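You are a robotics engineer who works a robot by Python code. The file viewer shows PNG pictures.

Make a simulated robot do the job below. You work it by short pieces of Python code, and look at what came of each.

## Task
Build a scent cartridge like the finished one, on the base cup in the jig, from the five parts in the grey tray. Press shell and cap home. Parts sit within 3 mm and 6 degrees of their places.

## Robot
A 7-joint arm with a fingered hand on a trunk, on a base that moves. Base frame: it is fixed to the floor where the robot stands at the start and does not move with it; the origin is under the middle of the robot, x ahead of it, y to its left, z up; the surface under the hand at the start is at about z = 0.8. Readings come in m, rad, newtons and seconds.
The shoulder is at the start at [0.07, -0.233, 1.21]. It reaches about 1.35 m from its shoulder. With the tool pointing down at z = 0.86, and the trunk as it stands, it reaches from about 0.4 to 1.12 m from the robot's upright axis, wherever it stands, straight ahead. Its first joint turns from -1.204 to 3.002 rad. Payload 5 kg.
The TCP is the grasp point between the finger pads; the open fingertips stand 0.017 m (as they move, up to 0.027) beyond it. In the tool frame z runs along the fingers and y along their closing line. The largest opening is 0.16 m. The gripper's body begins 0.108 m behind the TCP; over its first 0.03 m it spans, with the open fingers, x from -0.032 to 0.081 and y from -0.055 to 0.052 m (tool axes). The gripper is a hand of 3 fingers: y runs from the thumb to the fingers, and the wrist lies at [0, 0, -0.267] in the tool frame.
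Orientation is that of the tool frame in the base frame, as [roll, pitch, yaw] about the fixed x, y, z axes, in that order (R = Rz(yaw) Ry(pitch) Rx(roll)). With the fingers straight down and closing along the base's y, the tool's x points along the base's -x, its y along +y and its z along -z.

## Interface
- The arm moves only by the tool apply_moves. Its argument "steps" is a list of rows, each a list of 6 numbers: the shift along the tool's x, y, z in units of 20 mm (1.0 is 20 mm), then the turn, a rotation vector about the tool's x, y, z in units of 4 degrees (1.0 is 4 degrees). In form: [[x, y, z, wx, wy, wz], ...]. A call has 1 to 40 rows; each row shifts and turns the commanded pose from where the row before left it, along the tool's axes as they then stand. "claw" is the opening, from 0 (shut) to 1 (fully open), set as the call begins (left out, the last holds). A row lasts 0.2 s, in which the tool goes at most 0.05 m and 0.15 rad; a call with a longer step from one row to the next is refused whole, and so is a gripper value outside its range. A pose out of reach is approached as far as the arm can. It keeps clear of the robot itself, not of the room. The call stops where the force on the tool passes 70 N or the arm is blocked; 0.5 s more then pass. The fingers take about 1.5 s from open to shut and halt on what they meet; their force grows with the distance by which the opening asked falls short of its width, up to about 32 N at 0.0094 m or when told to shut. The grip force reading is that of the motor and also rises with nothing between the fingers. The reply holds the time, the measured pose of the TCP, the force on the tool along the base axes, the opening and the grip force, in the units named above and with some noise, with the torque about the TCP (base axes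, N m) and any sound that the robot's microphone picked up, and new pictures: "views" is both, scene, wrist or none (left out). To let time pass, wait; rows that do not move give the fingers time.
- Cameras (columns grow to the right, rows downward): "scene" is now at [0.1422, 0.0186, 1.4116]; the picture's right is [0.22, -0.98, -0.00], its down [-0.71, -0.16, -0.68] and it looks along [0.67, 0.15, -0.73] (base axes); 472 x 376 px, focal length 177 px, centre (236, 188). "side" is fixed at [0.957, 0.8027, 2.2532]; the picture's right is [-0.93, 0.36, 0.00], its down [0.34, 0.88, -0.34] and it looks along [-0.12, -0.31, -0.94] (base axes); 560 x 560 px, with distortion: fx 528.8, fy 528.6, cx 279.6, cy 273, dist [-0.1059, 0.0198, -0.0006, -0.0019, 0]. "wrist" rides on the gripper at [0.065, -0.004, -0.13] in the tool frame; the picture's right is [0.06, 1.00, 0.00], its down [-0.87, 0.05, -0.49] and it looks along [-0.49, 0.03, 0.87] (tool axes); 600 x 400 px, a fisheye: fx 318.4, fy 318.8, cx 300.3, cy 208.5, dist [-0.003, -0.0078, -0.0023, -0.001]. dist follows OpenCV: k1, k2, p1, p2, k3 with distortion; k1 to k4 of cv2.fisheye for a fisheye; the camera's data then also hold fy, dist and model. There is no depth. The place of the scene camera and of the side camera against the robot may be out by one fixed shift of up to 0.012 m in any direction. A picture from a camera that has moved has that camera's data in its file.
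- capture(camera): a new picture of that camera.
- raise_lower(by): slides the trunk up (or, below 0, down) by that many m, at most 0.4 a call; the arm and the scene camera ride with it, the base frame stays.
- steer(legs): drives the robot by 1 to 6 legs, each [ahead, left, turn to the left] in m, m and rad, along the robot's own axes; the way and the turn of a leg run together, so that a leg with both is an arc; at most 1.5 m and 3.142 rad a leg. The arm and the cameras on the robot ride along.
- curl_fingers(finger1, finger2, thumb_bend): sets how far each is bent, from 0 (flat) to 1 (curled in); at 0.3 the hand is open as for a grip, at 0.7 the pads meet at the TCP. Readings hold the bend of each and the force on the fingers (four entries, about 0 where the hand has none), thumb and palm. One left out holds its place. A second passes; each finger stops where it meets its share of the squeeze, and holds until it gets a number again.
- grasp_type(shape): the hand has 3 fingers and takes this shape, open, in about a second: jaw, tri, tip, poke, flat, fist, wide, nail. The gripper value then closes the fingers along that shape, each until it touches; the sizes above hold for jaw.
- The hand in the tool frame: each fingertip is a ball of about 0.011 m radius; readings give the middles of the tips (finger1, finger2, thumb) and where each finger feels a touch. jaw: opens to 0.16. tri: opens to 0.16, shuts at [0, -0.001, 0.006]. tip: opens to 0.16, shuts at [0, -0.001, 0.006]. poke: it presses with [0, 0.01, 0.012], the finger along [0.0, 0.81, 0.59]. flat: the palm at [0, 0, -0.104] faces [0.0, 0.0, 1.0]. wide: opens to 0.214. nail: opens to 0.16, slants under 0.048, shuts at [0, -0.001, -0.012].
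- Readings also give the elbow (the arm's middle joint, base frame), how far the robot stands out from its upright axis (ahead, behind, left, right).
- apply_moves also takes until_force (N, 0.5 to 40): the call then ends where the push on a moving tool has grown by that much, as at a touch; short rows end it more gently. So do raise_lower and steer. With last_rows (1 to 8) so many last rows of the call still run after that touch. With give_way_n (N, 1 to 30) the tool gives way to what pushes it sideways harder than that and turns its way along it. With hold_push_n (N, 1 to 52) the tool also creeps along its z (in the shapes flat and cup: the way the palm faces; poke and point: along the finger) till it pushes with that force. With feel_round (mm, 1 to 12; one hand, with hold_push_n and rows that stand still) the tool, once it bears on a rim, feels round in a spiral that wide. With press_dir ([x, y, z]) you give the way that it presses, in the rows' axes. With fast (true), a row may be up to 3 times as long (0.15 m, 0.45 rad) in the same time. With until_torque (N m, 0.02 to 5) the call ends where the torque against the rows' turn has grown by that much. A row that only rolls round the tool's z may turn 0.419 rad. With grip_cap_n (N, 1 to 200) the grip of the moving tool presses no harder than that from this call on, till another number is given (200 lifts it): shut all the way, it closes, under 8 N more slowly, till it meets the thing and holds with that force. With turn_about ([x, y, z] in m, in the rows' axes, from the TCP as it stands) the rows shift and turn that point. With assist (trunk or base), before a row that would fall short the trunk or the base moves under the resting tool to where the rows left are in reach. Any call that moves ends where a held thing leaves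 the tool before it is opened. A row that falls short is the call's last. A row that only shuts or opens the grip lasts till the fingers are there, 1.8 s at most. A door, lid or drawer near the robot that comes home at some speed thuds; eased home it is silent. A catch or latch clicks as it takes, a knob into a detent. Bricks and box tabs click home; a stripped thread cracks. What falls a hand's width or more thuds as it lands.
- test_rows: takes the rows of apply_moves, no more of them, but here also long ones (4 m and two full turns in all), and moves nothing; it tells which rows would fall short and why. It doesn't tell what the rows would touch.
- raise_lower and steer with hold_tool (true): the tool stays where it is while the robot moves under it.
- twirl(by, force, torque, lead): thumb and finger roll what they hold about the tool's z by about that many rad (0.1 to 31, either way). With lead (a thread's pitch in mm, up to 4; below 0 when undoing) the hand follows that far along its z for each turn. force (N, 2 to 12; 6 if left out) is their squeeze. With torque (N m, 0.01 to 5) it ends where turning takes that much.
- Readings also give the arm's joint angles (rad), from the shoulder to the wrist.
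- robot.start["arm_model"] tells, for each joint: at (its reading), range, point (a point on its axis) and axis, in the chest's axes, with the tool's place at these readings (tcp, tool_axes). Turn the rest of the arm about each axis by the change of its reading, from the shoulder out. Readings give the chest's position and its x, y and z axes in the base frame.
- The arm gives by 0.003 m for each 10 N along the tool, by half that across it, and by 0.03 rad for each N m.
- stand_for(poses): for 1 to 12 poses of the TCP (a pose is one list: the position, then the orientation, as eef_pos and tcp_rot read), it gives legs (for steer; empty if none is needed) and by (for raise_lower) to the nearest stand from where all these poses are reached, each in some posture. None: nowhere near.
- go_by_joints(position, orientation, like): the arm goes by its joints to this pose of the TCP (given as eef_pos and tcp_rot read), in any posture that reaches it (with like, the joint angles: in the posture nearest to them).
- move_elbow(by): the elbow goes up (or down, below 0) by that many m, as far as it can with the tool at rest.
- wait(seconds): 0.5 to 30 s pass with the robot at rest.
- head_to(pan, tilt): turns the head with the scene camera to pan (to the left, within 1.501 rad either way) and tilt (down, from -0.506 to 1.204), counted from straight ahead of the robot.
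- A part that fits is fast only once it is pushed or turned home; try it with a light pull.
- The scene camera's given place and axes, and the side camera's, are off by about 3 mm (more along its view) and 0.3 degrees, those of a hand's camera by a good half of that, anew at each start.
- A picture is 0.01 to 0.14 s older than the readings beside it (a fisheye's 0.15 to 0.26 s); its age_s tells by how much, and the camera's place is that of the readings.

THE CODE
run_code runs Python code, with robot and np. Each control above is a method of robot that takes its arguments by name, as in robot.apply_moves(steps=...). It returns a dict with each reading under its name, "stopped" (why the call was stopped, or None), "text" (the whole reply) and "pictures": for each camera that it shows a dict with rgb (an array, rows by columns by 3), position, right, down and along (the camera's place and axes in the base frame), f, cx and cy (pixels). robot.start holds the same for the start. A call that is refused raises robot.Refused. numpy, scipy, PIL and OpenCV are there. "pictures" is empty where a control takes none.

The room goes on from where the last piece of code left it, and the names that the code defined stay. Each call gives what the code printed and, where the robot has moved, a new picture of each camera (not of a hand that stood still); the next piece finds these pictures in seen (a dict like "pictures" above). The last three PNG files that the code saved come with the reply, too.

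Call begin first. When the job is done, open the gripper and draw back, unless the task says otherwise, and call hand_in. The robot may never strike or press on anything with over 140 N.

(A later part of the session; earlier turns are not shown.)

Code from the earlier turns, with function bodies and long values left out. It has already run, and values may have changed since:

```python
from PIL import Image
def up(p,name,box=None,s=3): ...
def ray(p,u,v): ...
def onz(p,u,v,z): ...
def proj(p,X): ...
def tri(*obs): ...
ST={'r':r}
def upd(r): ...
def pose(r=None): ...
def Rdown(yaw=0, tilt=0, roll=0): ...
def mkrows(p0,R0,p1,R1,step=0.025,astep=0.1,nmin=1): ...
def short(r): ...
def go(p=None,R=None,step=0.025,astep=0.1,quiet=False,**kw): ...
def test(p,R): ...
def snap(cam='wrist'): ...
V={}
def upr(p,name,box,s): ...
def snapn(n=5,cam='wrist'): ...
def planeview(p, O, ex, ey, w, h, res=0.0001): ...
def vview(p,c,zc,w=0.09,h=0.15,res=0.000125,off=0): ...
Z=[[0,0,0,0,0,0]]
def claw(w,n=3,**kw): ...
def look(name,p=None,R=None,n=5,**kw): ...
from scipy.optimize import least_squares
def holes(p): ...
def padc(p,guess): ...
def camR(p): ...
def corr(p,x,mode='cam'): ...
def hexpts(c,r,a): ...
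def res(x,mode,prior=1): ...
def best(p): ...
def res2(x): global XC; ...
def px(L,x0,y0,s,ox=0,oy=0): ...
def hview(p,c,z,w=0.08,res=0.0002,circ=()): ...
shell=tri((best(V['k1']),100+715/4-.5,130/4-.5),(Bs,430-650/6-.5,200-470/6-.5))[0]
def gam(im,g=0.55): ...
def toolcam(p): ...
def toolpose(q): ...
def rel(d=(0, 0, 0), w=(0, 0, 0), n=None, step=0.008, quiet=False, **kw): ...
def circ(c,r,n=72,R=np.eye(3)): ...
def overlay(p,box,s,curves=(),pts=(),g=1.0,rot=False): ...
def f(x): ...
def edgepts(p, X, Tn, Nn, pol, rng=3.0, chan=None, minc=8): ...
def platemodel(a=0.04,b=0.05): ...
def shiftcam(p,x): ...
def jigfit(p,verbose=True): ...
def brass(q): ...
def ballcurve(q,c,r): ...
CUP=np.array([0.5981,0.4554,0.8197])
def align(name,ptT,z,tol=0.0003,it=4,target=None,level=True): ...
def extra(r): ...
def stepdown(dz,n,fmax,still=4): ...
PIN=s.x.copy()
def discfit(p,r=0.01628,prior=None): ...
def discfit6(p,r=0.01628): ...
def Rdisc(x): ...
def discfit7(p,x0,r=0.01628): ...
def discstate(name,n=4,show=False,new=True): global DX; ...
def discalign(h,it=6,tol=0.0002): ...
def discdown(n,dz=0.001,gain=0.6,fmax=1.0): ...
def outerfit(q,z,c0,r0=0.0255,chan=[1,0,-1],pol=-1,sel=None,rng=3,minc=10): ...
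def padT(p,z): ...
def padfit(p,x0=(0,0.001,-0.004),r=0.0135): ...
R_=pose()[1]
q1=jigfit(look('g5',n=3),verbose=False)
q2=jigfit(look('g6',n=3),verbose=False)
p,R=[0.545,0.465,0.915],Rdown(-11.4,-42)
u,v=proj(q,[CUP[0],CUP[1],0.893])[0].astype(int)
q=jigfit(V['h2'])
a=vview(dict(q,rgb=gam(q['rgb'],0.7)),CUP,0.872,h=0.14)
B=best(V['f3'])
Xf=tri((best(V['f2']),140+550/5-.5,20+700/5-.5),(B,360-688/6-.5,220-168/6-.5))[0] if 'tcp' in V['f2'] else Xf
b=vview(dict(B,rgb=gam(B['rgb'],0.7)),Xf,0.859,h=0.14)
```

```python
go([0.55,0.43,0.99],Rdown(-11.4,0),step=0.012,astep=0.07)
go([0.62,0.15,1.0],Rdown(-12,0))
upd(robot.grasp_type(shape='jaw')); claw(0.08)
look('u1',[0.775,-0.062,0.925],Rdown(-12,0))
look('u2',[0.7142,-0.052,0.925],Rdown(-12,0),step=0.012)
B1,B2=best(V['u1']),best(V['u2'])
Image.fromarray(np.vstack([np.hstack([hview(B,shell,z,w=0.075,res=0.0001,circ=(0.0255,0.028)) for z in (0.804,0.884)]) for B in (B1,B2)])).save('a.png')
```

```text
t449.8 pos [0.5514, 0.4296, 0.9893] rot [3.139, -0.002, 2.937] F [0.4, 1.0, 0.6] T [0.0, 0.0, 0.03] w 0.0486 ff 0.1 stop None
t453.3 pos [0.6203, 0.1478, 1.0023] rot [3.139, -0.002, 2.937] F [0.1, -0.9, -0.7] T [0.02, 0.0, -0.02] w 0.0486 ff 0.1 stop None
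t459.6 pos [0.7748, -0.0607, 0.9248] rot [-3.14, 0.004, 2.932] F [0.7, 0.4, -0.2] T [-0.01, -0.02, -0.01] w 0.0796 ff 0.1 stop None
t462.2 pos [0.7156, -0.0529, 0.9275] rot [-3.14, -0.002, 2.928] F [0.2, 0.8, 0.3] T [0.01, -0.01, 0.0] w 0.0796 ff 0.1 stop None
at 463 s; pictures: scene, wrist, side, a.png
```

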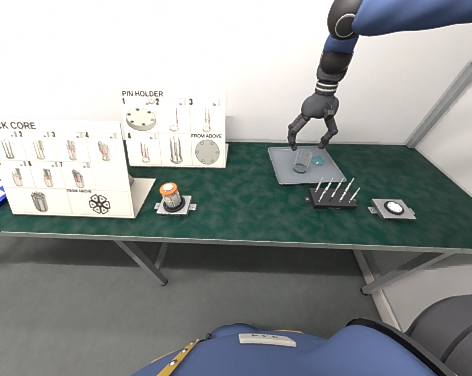

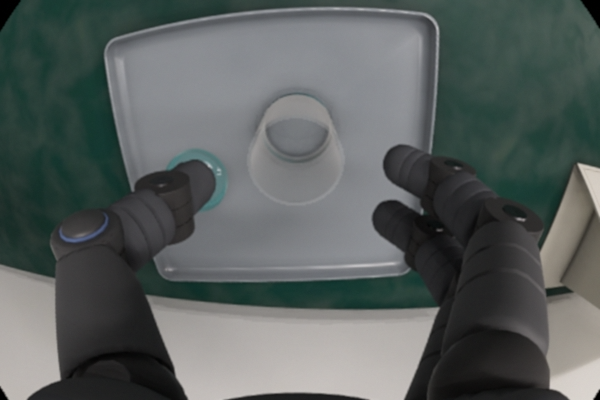

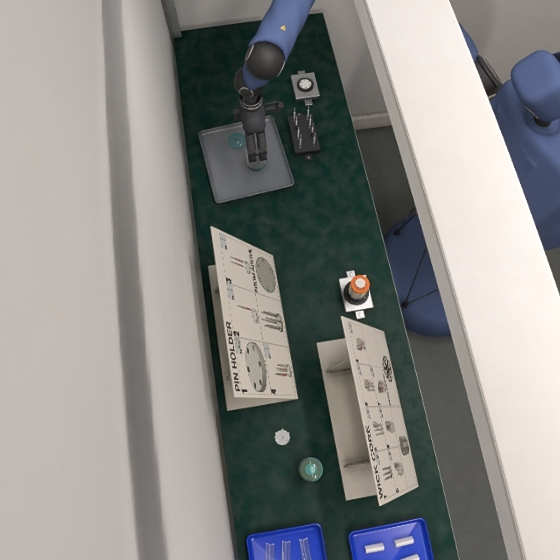

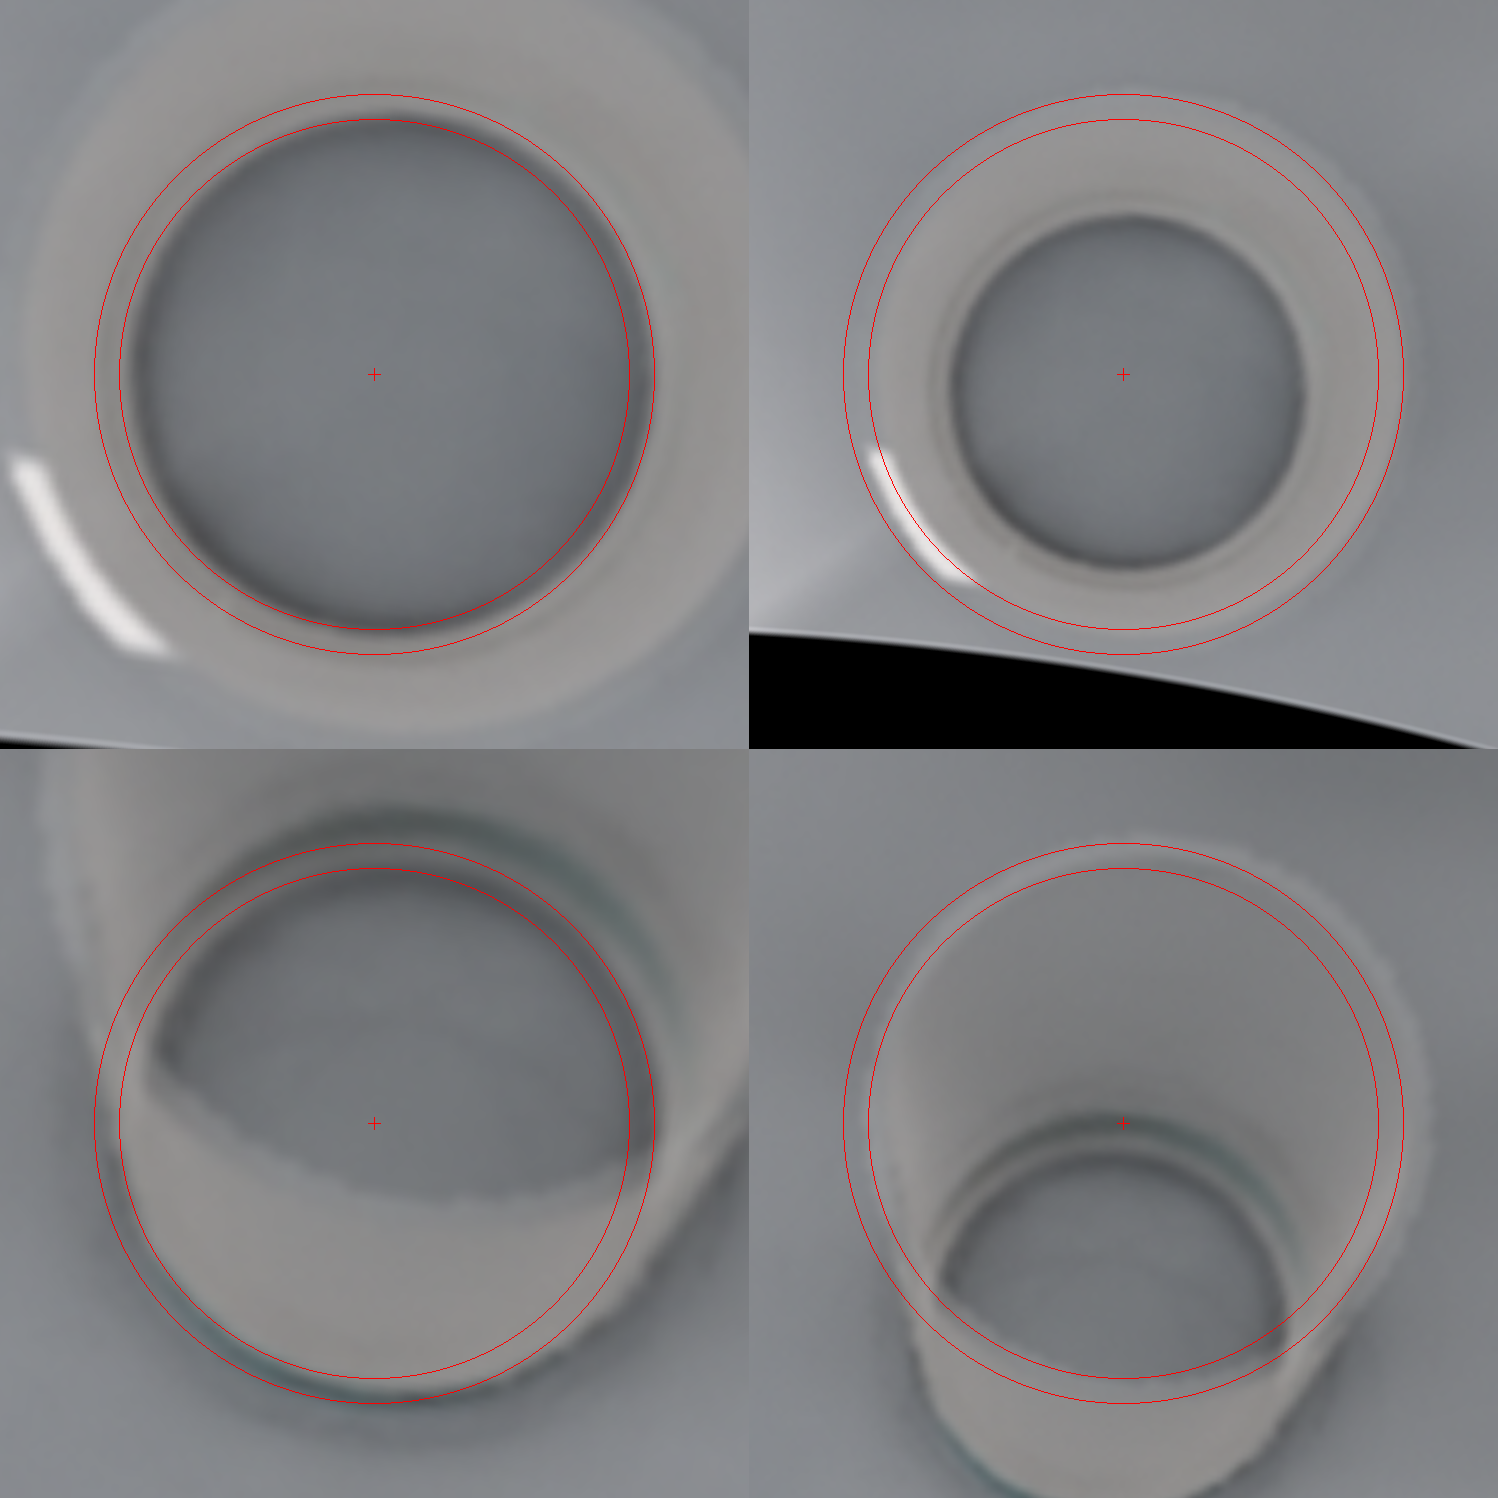

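```python
y,n=outerfit(B1,0.804,[0.7143,-0.0538],0.0262,chan=None,pol=1,minc=3); print(y,n)
y2,n=outerfit(B2,0.884,[0.7145,-0.0545],0.0285,chan=None,pol=-1,minc=1.5,rng=2.5); print(y2,n)
shell=np.array([0.7144,-0.0542,0.804])
tp_,R_=toolpose(B2)
rel(np.r_[shell[:2],0.872]-0.0012*R_[:,1]-tp_,until_force=5)
look('u3',n=5)
B=best(V['u3']); print(toolpose(B)[0])
def shellview(p,x,s=5,box=(190,90,410,310)):
    T=toolcam(p); q=dict(T); c=p['rgb'].astype(float); q['rgb']=np.clip((c-50)*2.0,0,255).astype(np.uint8)
    return np.array(overlay(q,box,s,curves=[(circ([x[0],x[1],x[2]-0.080],0.0285),'red'),(circ([x[3],x[4],x[2]],0.0285),'blue'),(circ([x[3],x[4],x[2]],0.0263),'yellow')]))
Image.fromarray(shellview(V['u3'],[0,0.0012,0.068,0,0.0012])).save('a.png')
```

```text
[ 0.7142 -0.0536  0.0261] 90
[ 0.7146 -0.0543  0.0284] 67
t465.8 pos [0.7138, -0.0567, 0.8713] rot [-3.139, -0.005, 2.931] F [0.1, 0.7, 0.1] T [0.0, 0.0, 0.01] w 0.0796 ff 0.1 stop None []
[ 0.7135 -0.0557  0.8711]
at 467 s; pictures: scene, wrist, side, a.png
```

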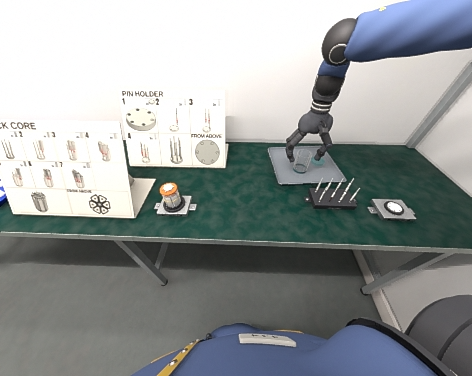

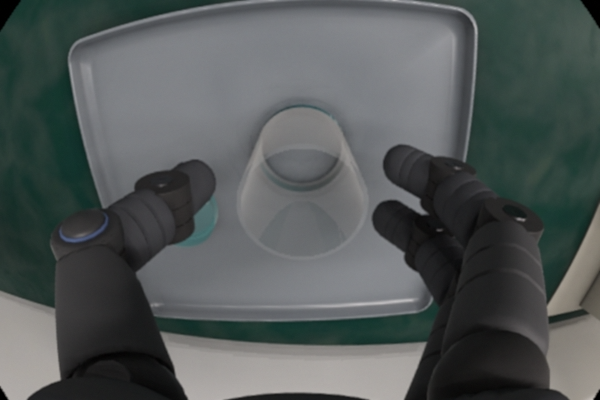

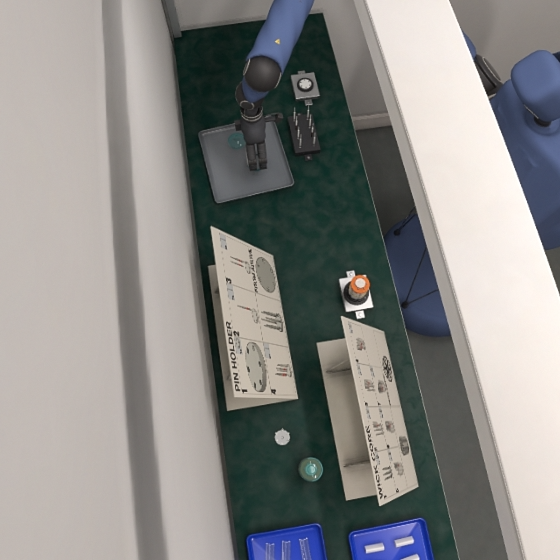

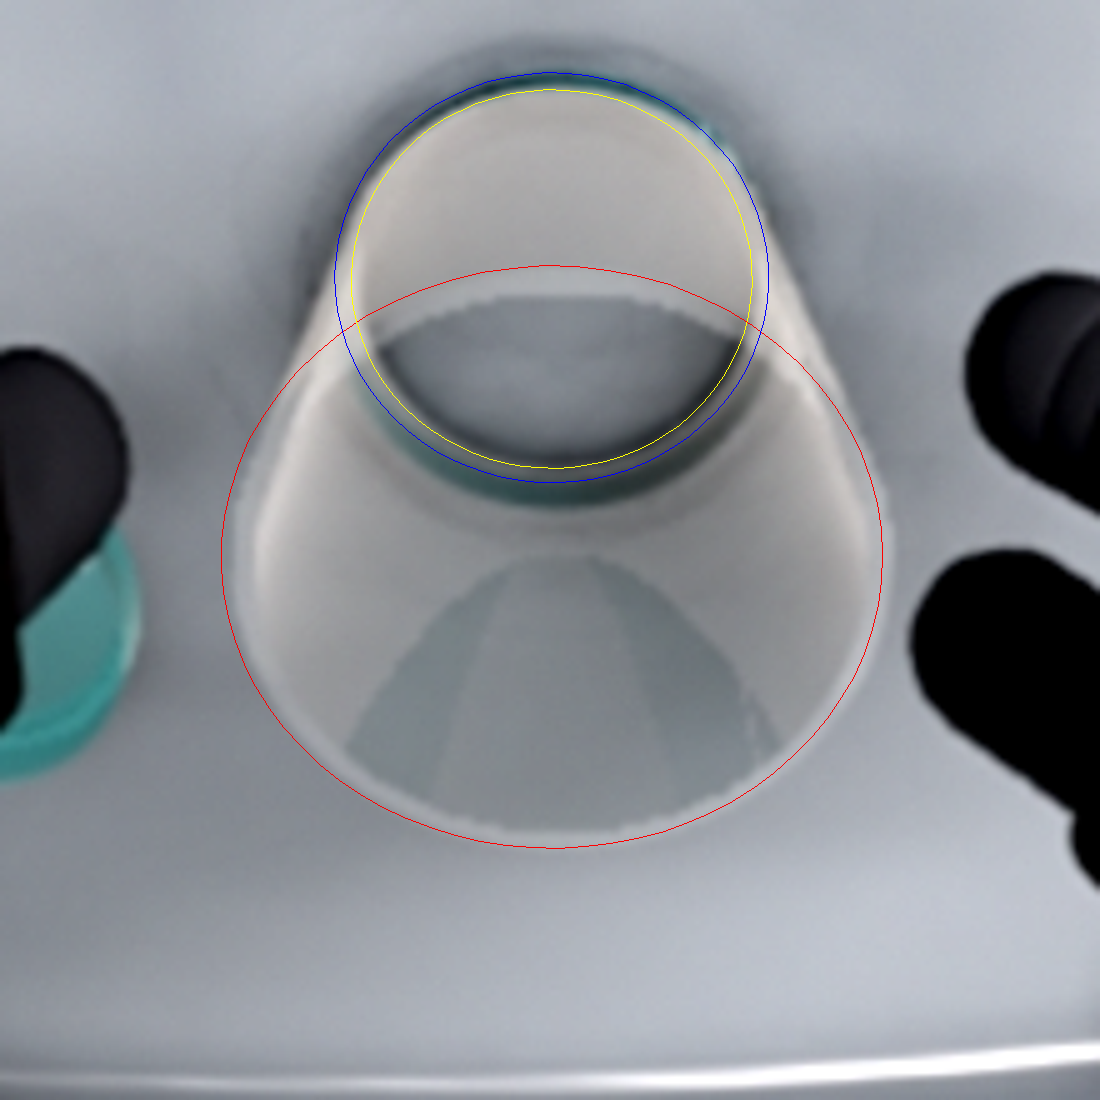

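```python
rel(pose()[1]@[0,0.0007,0],quiet=True)
look('u4',n=5)
r=upd(robot.apply_moves(steps=Z*3,claw=0.064/0.16))
r=upd(robot.apply_moves(steps=Z*5,claw=0,grip_cap_n=7)); print(short(r),r['finger forces'],r.get('touch'))
r=upd(robot.apply_moves(steps=Z*3,claw=0,grip_cap_n=12)); print(short(r),r['finger forces'],r.get('touch'))
look('u5',n=5); print(toolpose(best(V['u5']))[0],toolpose(best(V['u5']))[1][:,2])
rel([0,0,0.015],step=0.004)
look('u6',n=5); print(ST['r']['finger forces'])
Image.fromarray(np.hstack([shellview(V[k],[0,0.0018,0.068,0,0.0018],s=4) for k in ['u5','u6']])).save('a.png')
```

```text
t471.5 pos [0.7142, -0.055, 0.8711] rot [-3.139, -0.005, 2.931] F [-0.4, -0.1, 0.5] T [0.02, -0.01, 0.01] w 0.0484 ff 7.2 stop None [2.9, 3.2, 0.1, 0.0, 6.1, 0.0] [[0.0104, 0.0269, 0.006], [-0.011, 0.0278, 0.0064], [0.0009, -0.027, 0.0048]]
t472.2 pos [0.7142, -0.055, 0.871] rot [-3.139, -0.005, 2.931] F [0.8, 0.6, 0.0] T [-0.05, 0.01, 0.01] w 0.0481 ff 11.7 stop None [5.3, 5.3, 0.1, 0.0, 10.7, 0.1] [[0.0122, 0.0275, 0.0053], [-0.0101, 0.0277, 0.0061], [0.0011, -0.0272, 0.0047]]
[ 0.7138 -0.0549  0.8709] [-0.0047 -0.0013 -1.    ]
t474.6 pos [0.7138, -0.0541, 0.8863] rot [-3.139, -0.003, 2.931] F [-0.8, 0.1, -0.8] T [0.01, -0.02, 0.0] w 0.0481 ff 12.4 stop None []
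[5.4, 5.3, 0.1, 0.0, 10.9, 0.1]
at 476 s; pictures: scene, wrist, side, a.png
```

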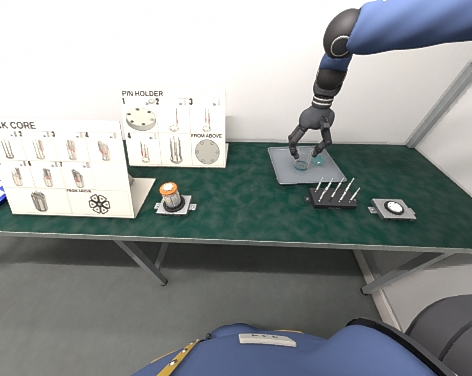

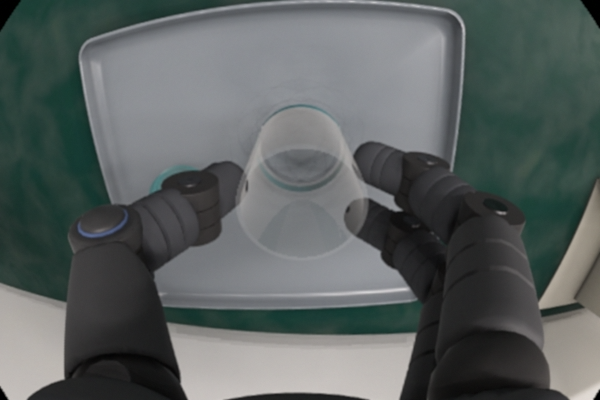

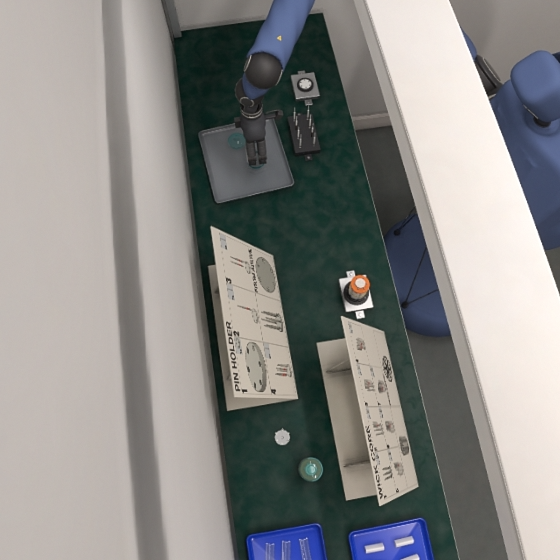

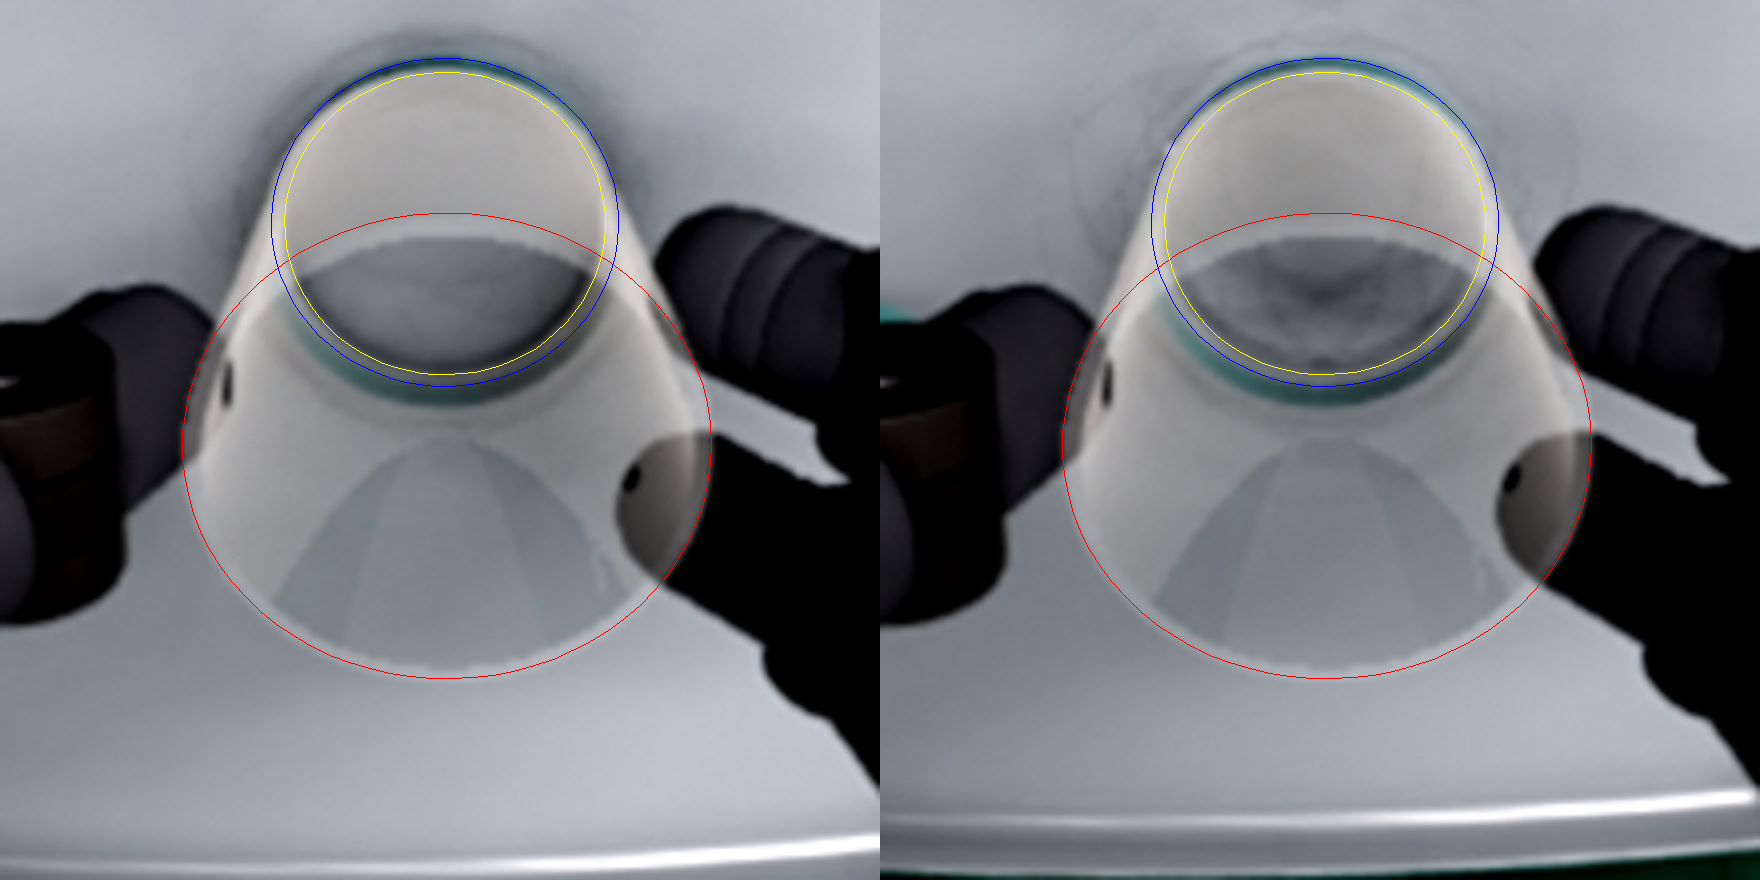

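```python
T=toolcam(V['u5'])
t=np.linspace(0,2*np.pi,120,endpoint=False); N=np.stack([np.cos(t),np.sin(t),0*t],1); Tn=np.stack([-np.sin(t),np.cos(t),0*t],1)
y=np.array([0,0.0018,0.067])
e,n,ok=edgepts(T,y+0.0261*N,Tn,N,1,rng=2,minc=3); ok&=N[:,0]<-0.45
s=least_squares(lambda x:((proj(T,np.r_[x,0.067]+0.0261*N[ok])-e[ok])*n[ok]).sum(1),y[:2],x_scale=0.001); print('inner far edge',s.x*1000,ok.sum(),np.std(s.fun))
e,n,ok=edgepts(T,y+0.0285*N,Tn,N,1,rng=2,minc=3); ok&=N[:,0]>0.6
s=least_squares(lambda x:((proj(T,np.r_[x,0.067]+0.0285*N[ok])-e[ok])*n[ok]).sum(1),y[:2],x_scale=0.001); print('outer near edge',s.x*1000,ok.sum(),np.std(s.fun))
for k in ['u4','u5','u6']:
    print(k,outerfit(toolcam(V[k]),-0.013,[0,0.0018],0.0285,chan=None,pol=-1,minc=1.5,rng=2.5,sel=lambda N:N[:,0]<-0.2))
rel([0,0,0.10],step=0.012)
go([0.62,0.2,0.995],Rdown(-11.4,0),step=0.02)
go([0.598,0.42,0.995],Rdown(-11.4,0),step=0.02)
look('v1',[0.597,0.4535,0.985],Rdown(-11.4,0),step=0.008)
q=jigfit(V['v1']); print(toolpose(q)[0])
up(V['v1'],'a.png',(200,40,400,280),5)
```

```text
inner far edge [0.5177 1.2948] 43 0.10870440647197427
outer near edge [0.5545 1.5908] 33 0.3709253217856649
u4 (array([0.0005, 0.002 , 0.0282]), np.int64(39))
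u5 (array([0.0003, 0.0018, 0.0284]), np.int64(39))
u6 (array([0.0002, 0.0018, 0.0284]), np.int64(39))
t477.9 pos [0.714, -0.0535, 0.9863] rot [-3.139, -0.005, 2.931] F [-0.7, -0.1, 0.3] T [0.0, 0.03, -0.01] w 0.0481 ff 11.6 stop None []
t481.1 pos [0.6193, 0.2006, 0.9928] rot [-3.138, 0.004, 2.938] F [-1.1, 0.5, -0.4] T [-0.03, -0.02, -0.02] w 0.0481 ff 12.0 stop None
t484.0 pos [0.5984, 0.4187, 0.9984] rot [3.139, 0.001, 2.944] F [-0.2, 0.2, 0.0] T [0.03, 0.01, 0.01] w 0.0481 ff 12.0 stop None
t485.3 pos [0.5978, 0.455, 0.984] rot [3.137, -0.001, 2.944] F [0.1, 0.4, -0.3] T [0.0, 0.01, -0.01] w 0.0481 ff 11.9 stop None
jigfit n 52 shift mm [-0.0274 -0.2413  0.4456] rot mrad [-0.2826  0.2076 -0.2391] bias -0.27 rms 0.17
[0.5972 0.4547 0.9848]
at 486 s; pictures: scene, wrist, side, a.png
```

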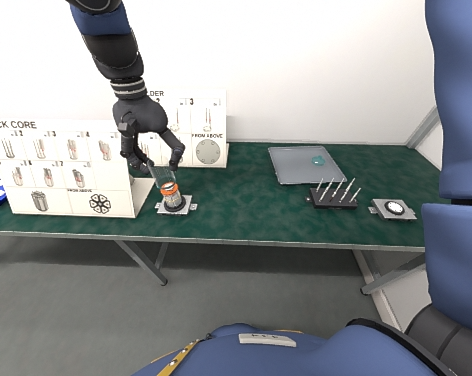

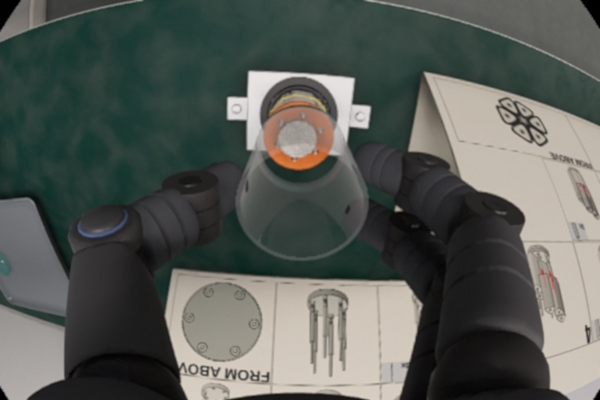

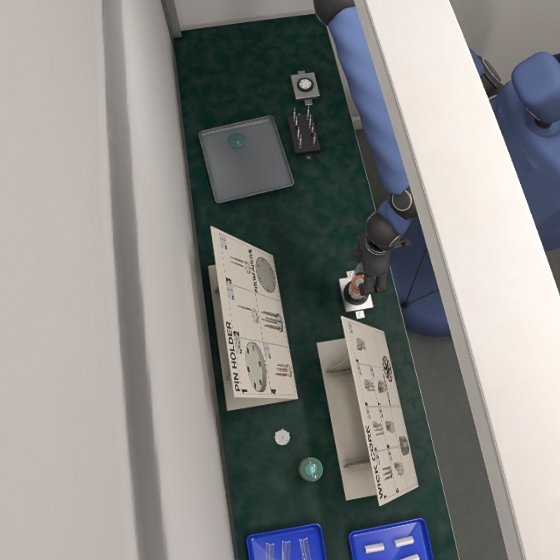

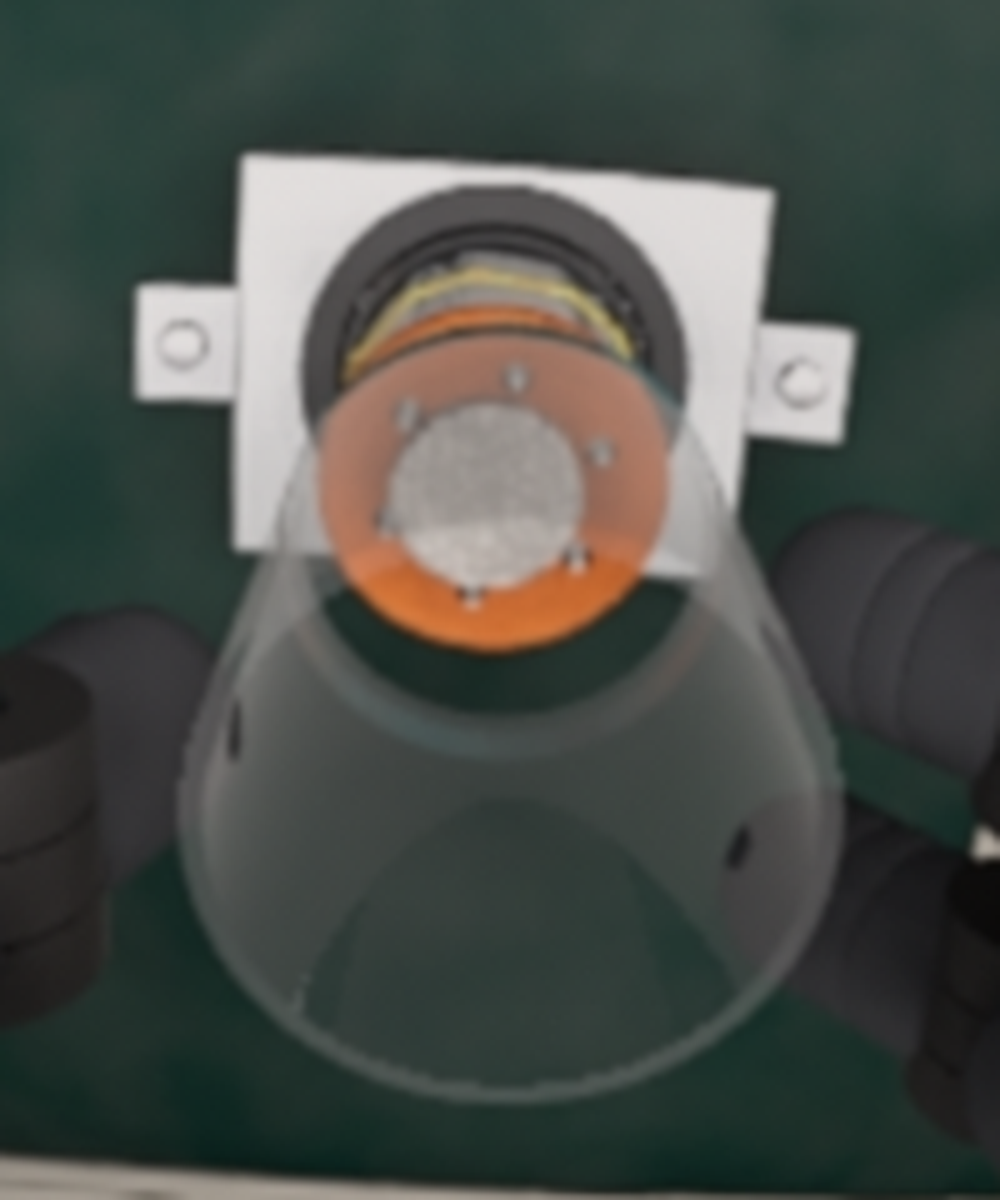

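```python
shB=np.array([0.0005,0.0014,0.067]); DC=np.array([CUP[0]-0.00105,CUP[1]-0.00015,0.894])
def shellstate(name,n=3,fitdisc=True):
    q=jigfit(look(name,n=n),verbose=False); tp_,R_=toolpose(q); b=tp_+R_@shB; w=np.cross(R_[:,2],[0,0,-1])
    dc=DC[:2]
    if fitdisc:
        y,m=outerfit(q,0.894,DC,0.0255,sel=lambda N:N[:,0]>-0.2,minc=5); dc=y[:2]
    print('bottom z %.4f'%b[2],'off cup',((b-CUP)[:2]*1000).round(2),'disc off cup',((dc-CUP[:2])*1000).round(2),'r %.1f'%(y[2]*1000) if fitdisc else '','tilt',(w[:2]*1000).round(1),'F',ST['r']['mean force'],'T',ST['r']['ft_torque'],extra(ST['r']) or '')
    return q,b,w,dc
for zt in [0.906,0.901,0.8985,0.897]:
    q,b,w,dc=shellstate('v2')
    if np.linalg.norm(w)<0.004: w=w*0
    d=np.r_[DC[:2],zt]-b; rel(d-np.cross(w,pose()[1]@shB),np.degrees(w),quiet=True,step=0.004)
q,b,w,dc=shellstate('v2',n=5)
overlay(q,(240,85,360,205),9,curves=[(circ(b,0.0261),'yellow'),(circ(np.r_[dc,0.894],0.0255),'blue')]).save('a.png')
```

```text
bottom z 0.9177 off cup [-0.92  1.18] disc off cup [-0.33 -0.2 ] r 25.3 tilt [-6.1  1.7] F [-0.11, -0.16, -0.32] T [0.0, -0.02, -0.02] 
bottom z 0.9064 off cup [-0.88 -0.08] disc off cup [-0.46 -0.17] r 25.5 tilt [ 0.6 -0.7] F [0.19, -0.14, -0.26] T [0.05, -0.03, 0.03] 
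bottom z 0.9007 off cup [-1.33 -0.6 ] disc off cup [-0.55 -0.21] r 25.5 tilt [ 0.1 -1. ] F [0.07, -0.05, -0.2] T [-0.01, -0.03, 0.01] 
bottom z 0.8991 off cup [-0.78  1.22] disc off cup [-0.49 -0.13] r 25.4 tilt [ 0.9 -1. ] F [0.28, 0.04, -0.19] T [0.01, 0.02, -0.02] 
bottom z 0.8969 off cup [-0.96 -1.09] disc off cup [-0.52 -0.25] r 25.4 tilt [ 0.4 -0.9] F [0.07, -0.14, -0.46] T [0.01, 0.01, -0.02]
at 494 s; pictures: scene, wrist, side, a.png
```

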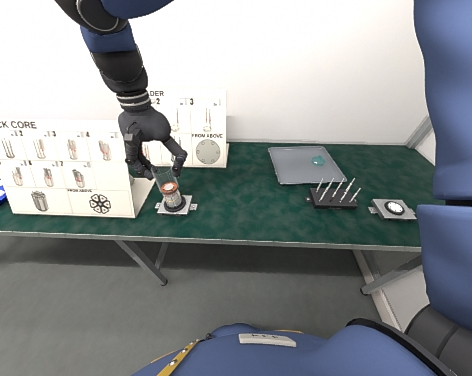

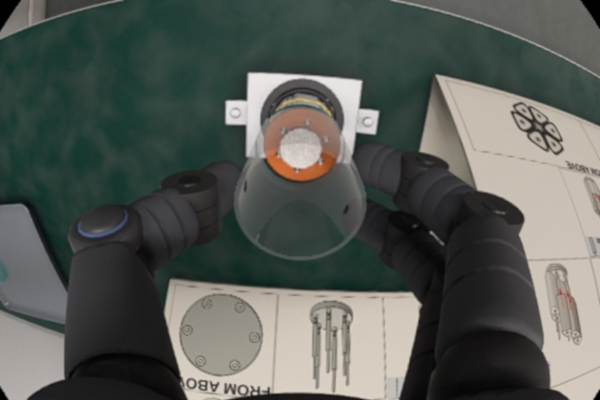

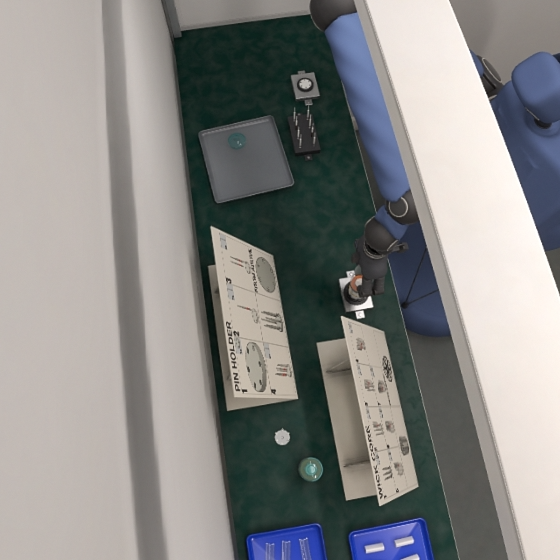

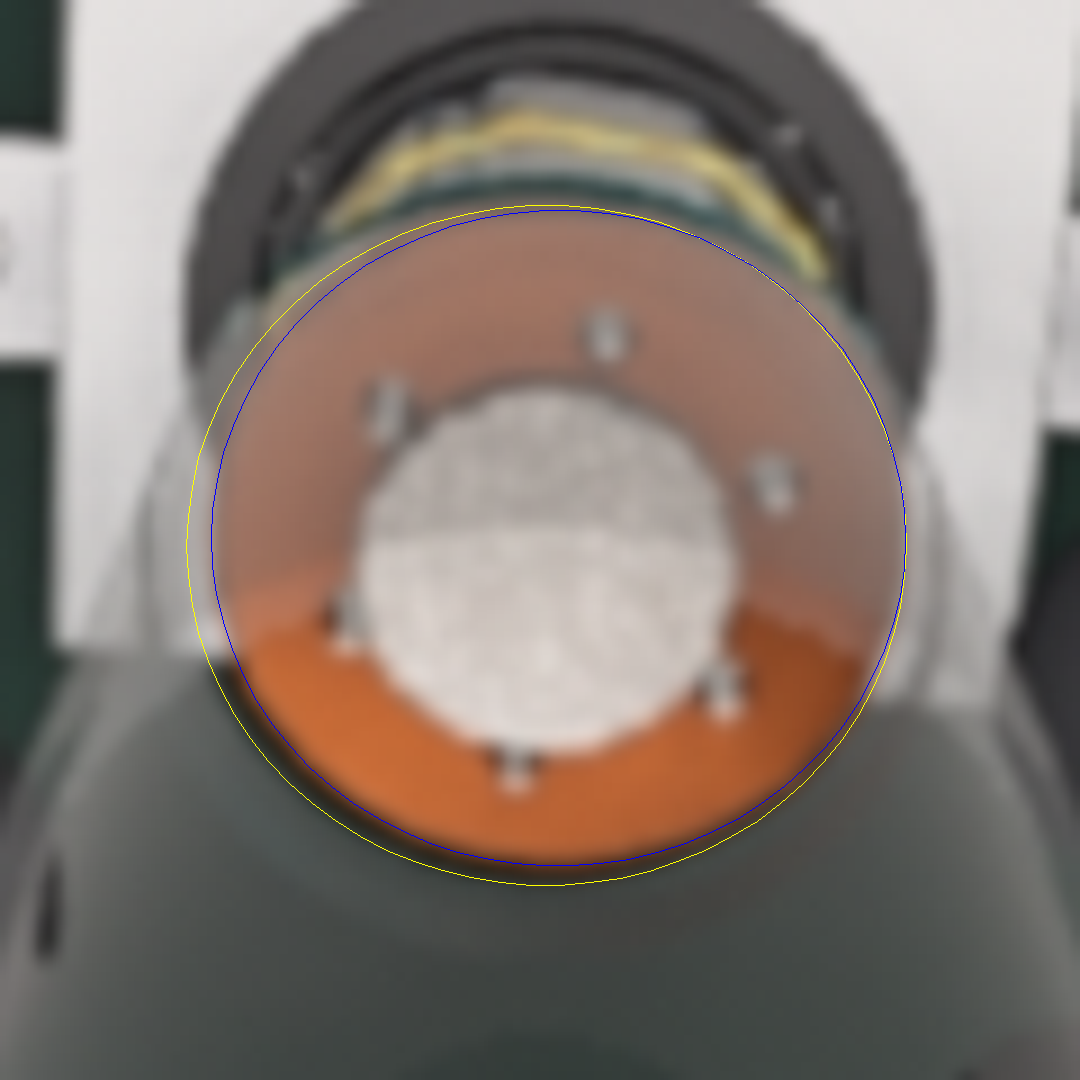

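```python
DC[:2]=CUP[:2]+[-0.0007,-0.0002]
for i in range(22):
    e=DC[:2]-b[:2]; ok=np.linalg.norm(e)<0.00055
    dz=-0.0008 if (ok or b[2]<0.892) else (0.0 if b[2]<0.8965 else -0.0003)
    rel(np.r_[e*0.35,dz],quiet=True)
    q,b,w,dc=shellstate('v3',n=2)
    if ST['r']['mean force'][2]>0.9 or b[2]<0.8875: break
overlay(q,(240,85,360,205),9,curves=[(circ(b,0.0261),'yellow')]).save('a.png')
```

```text
bottom z 0.8967 off cup [-0.53 -0.73] disc off cup [-0.64 -0.13] r 25.4 tilt [ 0.5 -0.7] F [-0.01, -0.27, 0.03] T [-0.04, 0.01, 0.0] 
bottom z 0.8958 off cup [-0.45 -0.57] disc off cup [-0.57 -0.11] r 25.3 tilt [2.  0.2] F [-0.24, 0.27, -0.45] T [0.0, 0.0, 0.02] 
bottom z 0.8961 off cup [-0.25 -0.47] disc off cup [-0.41 -0.15] r 25.2 tilt [2.  0.4] F [0.05, 0.08, -0.27] T [-0.03, 0.01, -0.01] 
bottom z 0.8953 off cup [-0.89 -0.13] disc off cup [-0.48 -0.31] r 25.2 tilt [0.7 0.2] F [-0.13, 0.27, -0.17] T [-0.02, 0.02, -0.01] 
bottom z 0.8940 off cup [-0.57  0.1 ] disc off cup [-0.47 -0.18] r 25.2 tilt [ 1.1 -0.6] F [-0.05, 0.2, -0.38] T [-0.04, -0.01, -0.01] 
bottom z 0.8933 off cup [-0.45  0.17] disc off cup [-0.5  -0.26] r 25.2 tilt [0.6 0.2] F [0.08, 0.12, -0.27] T [0.0, -0.02, 0.01] 
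bottom z 0.8915 off cup [-1.15 -0.57] disc off cup [-0.56 -0.31] r 25.2 tilt [ 0.5 -0.3] F [-0.06, -0.57, -0.31] T [0.0, 0.04, 0.01] 
bottom z 0.8915 off cup [-1.16 -0.59] disc off cup [-0.59 -0.31] r 25.2 tilt [ 0.6 -0.3] F [-0.21, -0.26, -0.32] T [0.02, 0.01, -0.01] 
bottom z 0.8912 off cup [-0.27 -0.5 ] disc off cup [-0.26 -0.42] r 25.3 tilt [0.6 0.9] F [-0.03, -0.19, -0.18] T [-0.02, -0.01, 0.0] 
bottom z 0.8900 off cup [-0.91 -0.24] disc off cup [-0.15 -0.46] r 25.2 tilt [0.6 0.3] F [0.24, -0.12, -0.59] T [0.0, 0.02, 0.0] 
bottom z 0.8890 off cup [-0.57 -0.03] disc off cup [ 0.68 -0.23] r 25.3 tilt [ 1.3 -0.3] F [-0.23, 0.35, -0.22] T [-0.01, -0.01, 0.0] 
bottom z 0.8890 off cup [-0.56 -0.03] disc off cup [ 0.72 -0.2 ] r 25.3 tilt [ 1.3 -0.3] F [0.05, -0.06, -0.25] T [-0.01, 0.0, 0.02] 
bottom z 0.8882 off cup [-0.45  0.2 ] disc off cup [0.81 0.03] r 25.5 tilt [ 1.2 -0.5] F [-0.12, 0.1, -0.13] T [0.01, 0.0, -0.02] 
bottom z 0.8862 off cup [-0.2  -0.79] disc off cup [ 0.76 -0.2 ] r 25.3 tilt [0.6 0.5] F [0.3, 0.01, -0.53] T [0.01, 0.01, -0.01]
at 514 s; pictures: scene, wrist, side, a.png
```

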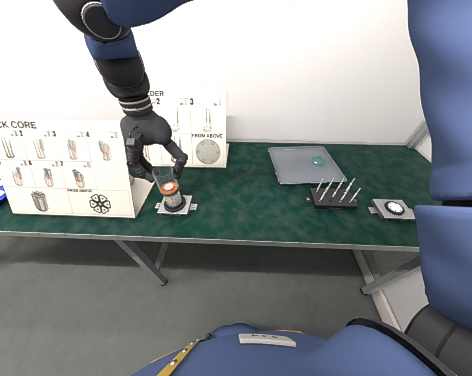

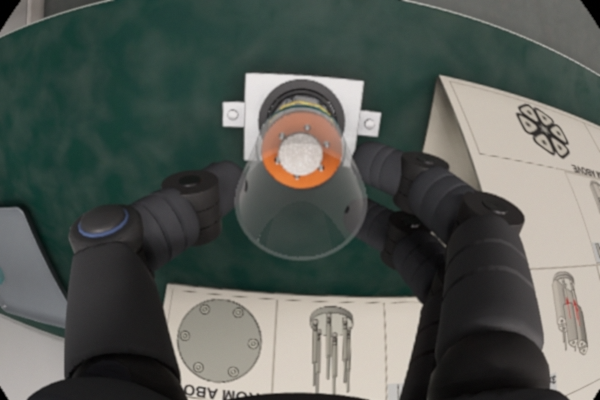

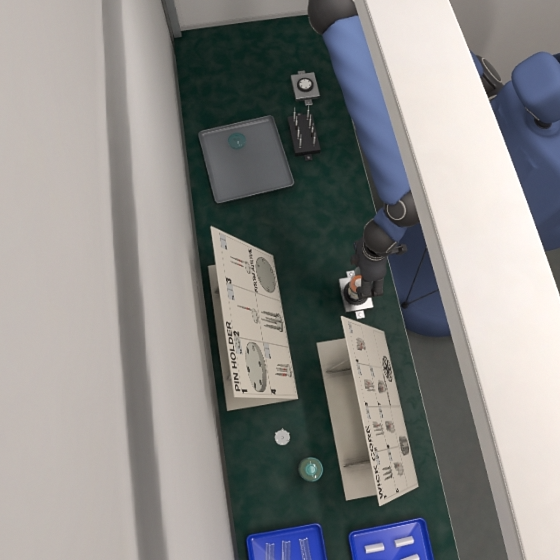

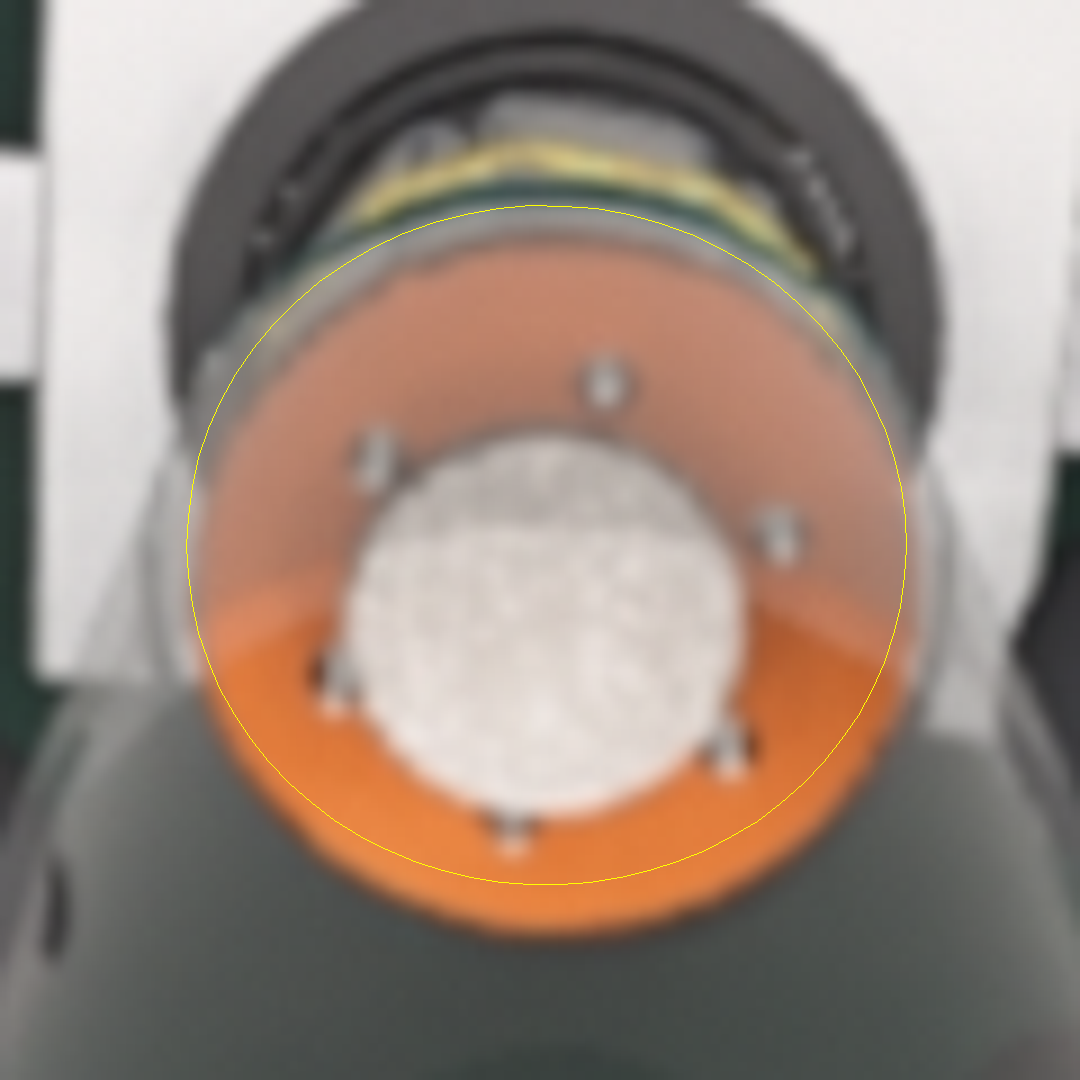

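```python
for i in range(40):
    e=CUP[:2]-b[:2]
    dz=-0.004 if b[2]>0.838 else -0.001
    rel(np.r_[e*0.4,dz],quiet=True,step=0.002)
    q,b,w,dc=shellstate('v4',n=2,fitdisc=False)
    if np.linalg.norm(ST['r']['mean force'])>1.5 or b[2]<0.822: break
overlay(q,(210,80,390,280),6,curves=[(circ(b,0.0285),'yellow')],g=0.8).save('a.png')
```

```text
bottom z 0.8829 off cup [-0.77 -0.44] disc off cup [-0.7 -0.2]  tilt [0.3 1. ] F [-0.23, 0.3, -0.31] T [0.01, 0.02, 0.0] 
bottom z 0.8791 off cup [-1.02  0.14] disc off cup [-0.7 -0.2]  tilt [ 0.7 -0.5] F [-0.3, 0.17, -0.35] T [0.02, 0.03, 0.03] 
bottom z 0.8751 off cup [-0.82 -0.43] disc off cup [-0.7 -0.2]  tilt [ 1.1 -0. ] F [0.04, -0.01, -0.45] T [0.01, -0.03, -0.04] 
bottom z 0.8710 off cup [-0.45 -0.06] disc off cup [-0.7 -0.2]  tilt [0.3 0.1] F [0.03, -0.2, -0.36] T [0.01, 0.02, -0.03] 
bottom z 0.8687 off cup [-0.32  0.46] disc off cup [-0.7 -0.2]  tilt [0.7 0.7] F [0.07, 0.2, -0.38] T [0.0, 0.02, -0.01] 
bottom z 0.8644 off cup [0.13 0.01] disc off cup [-0.7 -0.2]  tilt [ 0.6 -0.3] F [-0.19, 0.01, -0.2] T [-0.02, 0.0, 0.03] 
bottom z 0.8606 off cup [0.41 0.11] disc off cup [-0.7 -0.2]  tilt [ 1.1 -0.6] F [-0.15, -0.1, -0.34] T [0.02, -0.01, 0.01] 
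bottom z 0.8551 off cup [-0.16 -0.27] disc off cup [-0.7 -0.2]  tilt [1.3 0.4] F [0.18, 0.09, -0.42] T [0.0, 0.01, -0.01] 
bottom z 0.8519 off cup [-0.63  0.23] disc off cup [-0.7 -0.2]  tilt [1.  0.4] F [-0.28, 0.24, -0.4] T [-0.03, -0.02, 0.01] 
bottom z 0.8483 off cup [-0.48 -0.34] disc off cup [-0.7 -0.2]  tilt [1.  0.2] F [0.33, -0.19, -0.2] T [0.05, 0.01, -0.03] 
bottom z 0.8441 off cup [ 0.62 -0.09] disc off cup [-0.7 -0.2]  tilt [0.8 0.5] F [0.07, 0.01, -0.34] T [0.01, -0.02, 0.03] 
bottom z 0.8401 off cup [-0.08 -0.09] disc off cup [-0.7 -0.2]  tilt [ 1.1 -0. ] F [-0.02, 0.08, -0.57] T [-0.01, -0.02, -0.02] 
bottom z 0.8371 off cup [-0.02 -0.45] disc off cup [-0.7 -0.2]  tilt [1.2 0.3] F [0.07, 0.1, -0.46] T [-0.02, 0.01, -0.03] 
bottom z 0.8357 off cup [ 0.28 -0.28] disc off cup [-0.7 -0.2]  tilt [ 1.  -0.3] F [-0.22, -0.2, -0.33] T [0.02, 0.0, 0.01] 
bottom z 0.8349 off cup [ 0.35 -0.1 ] disc off cup [-0.7 -0.2]  tilt [-0.   0.5] F [-0.26, 0.02, -0.29] T [0.04, 0.01, -0.01] 
bottom z 0.8339 off cup [0.45 0.12] disc off cup [-0.7 -0.2]  tilt [ 0.8 -0.1] F [-0.14, -0.13, -0.18] T [-0.03, -0.02, 0.01] 
bottom z 0.8325 off cup [ 0.58 -0.69] disc off cup [-0.7 -0.2]  tilt [0.6 0.3] F [-0.13, 0.02, -0.13] T [-0.01, 0.0, -0.01] 
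bottom z 0.8318 off cup [-0.38 -0.3 ] disc off cup [-0.7 -0.2]  tilt [1.1 0. ] F [-0.05, -0.14, -0.28] T [-0.02, 0.0, -0.02] 
bottom z 0.8307 off cup [-0.22 -0.14] disc off cup [-0.7 -0.2]  tilt [ 0.1 -0.1] F [-0.07, 0.0, -0.07] T [0.01, -0.03, 0.0] 
bottom z 0.8297 off cup [-0.06  0.11] disc off cup [-0.7 -0.2]  tilt [1.1 0.4] F [-0.03, 0.08, -0.43] T [-0.01, -0.01, 0.02] 
bottom z 0.8290 off cup [-0.06  0.29] disc off cup [-0.7 -0.2]  tilt [ 1.1 -0.1] F [-0.27, -0.14, -0.02] T [-0.01, 0.0, -0.01] 
bottom z 0.8272 off cup [-0.23  0.58] disc off cup [-0.7 -0.2]  tilt [ 0.5 -0.2] F [-0.14, -0.15, -0.26] T [-0.03, 0.07, 0.0] 
bottom z 0.8259 off cup [-0.07  0.79] disc off cup [-0.7 -0.2]  tilt [ 1.  -0.5] F [-0.38, -0.11, -0.34] T [-0.03, -0.02, 0.02] 
bottom z 0.8262 off cup [-0.15  0.07] disc off cup [-0.7 -0.2]  tilt [ 0.4 -0.7] F [0.17, 0.23, -0.15] T [-0.01, -0.01, 0.01] 
bottom z 0.8259 off cup [-0.    0.25] disc off cup [-0.7 -0.2]  tilt [ 0.5 -0.7] F [0.39, -0.43, 1.84] T [0.01, 0.0, -0.04]
at 557 s; pictures: scene, wrist, side, a.png
```

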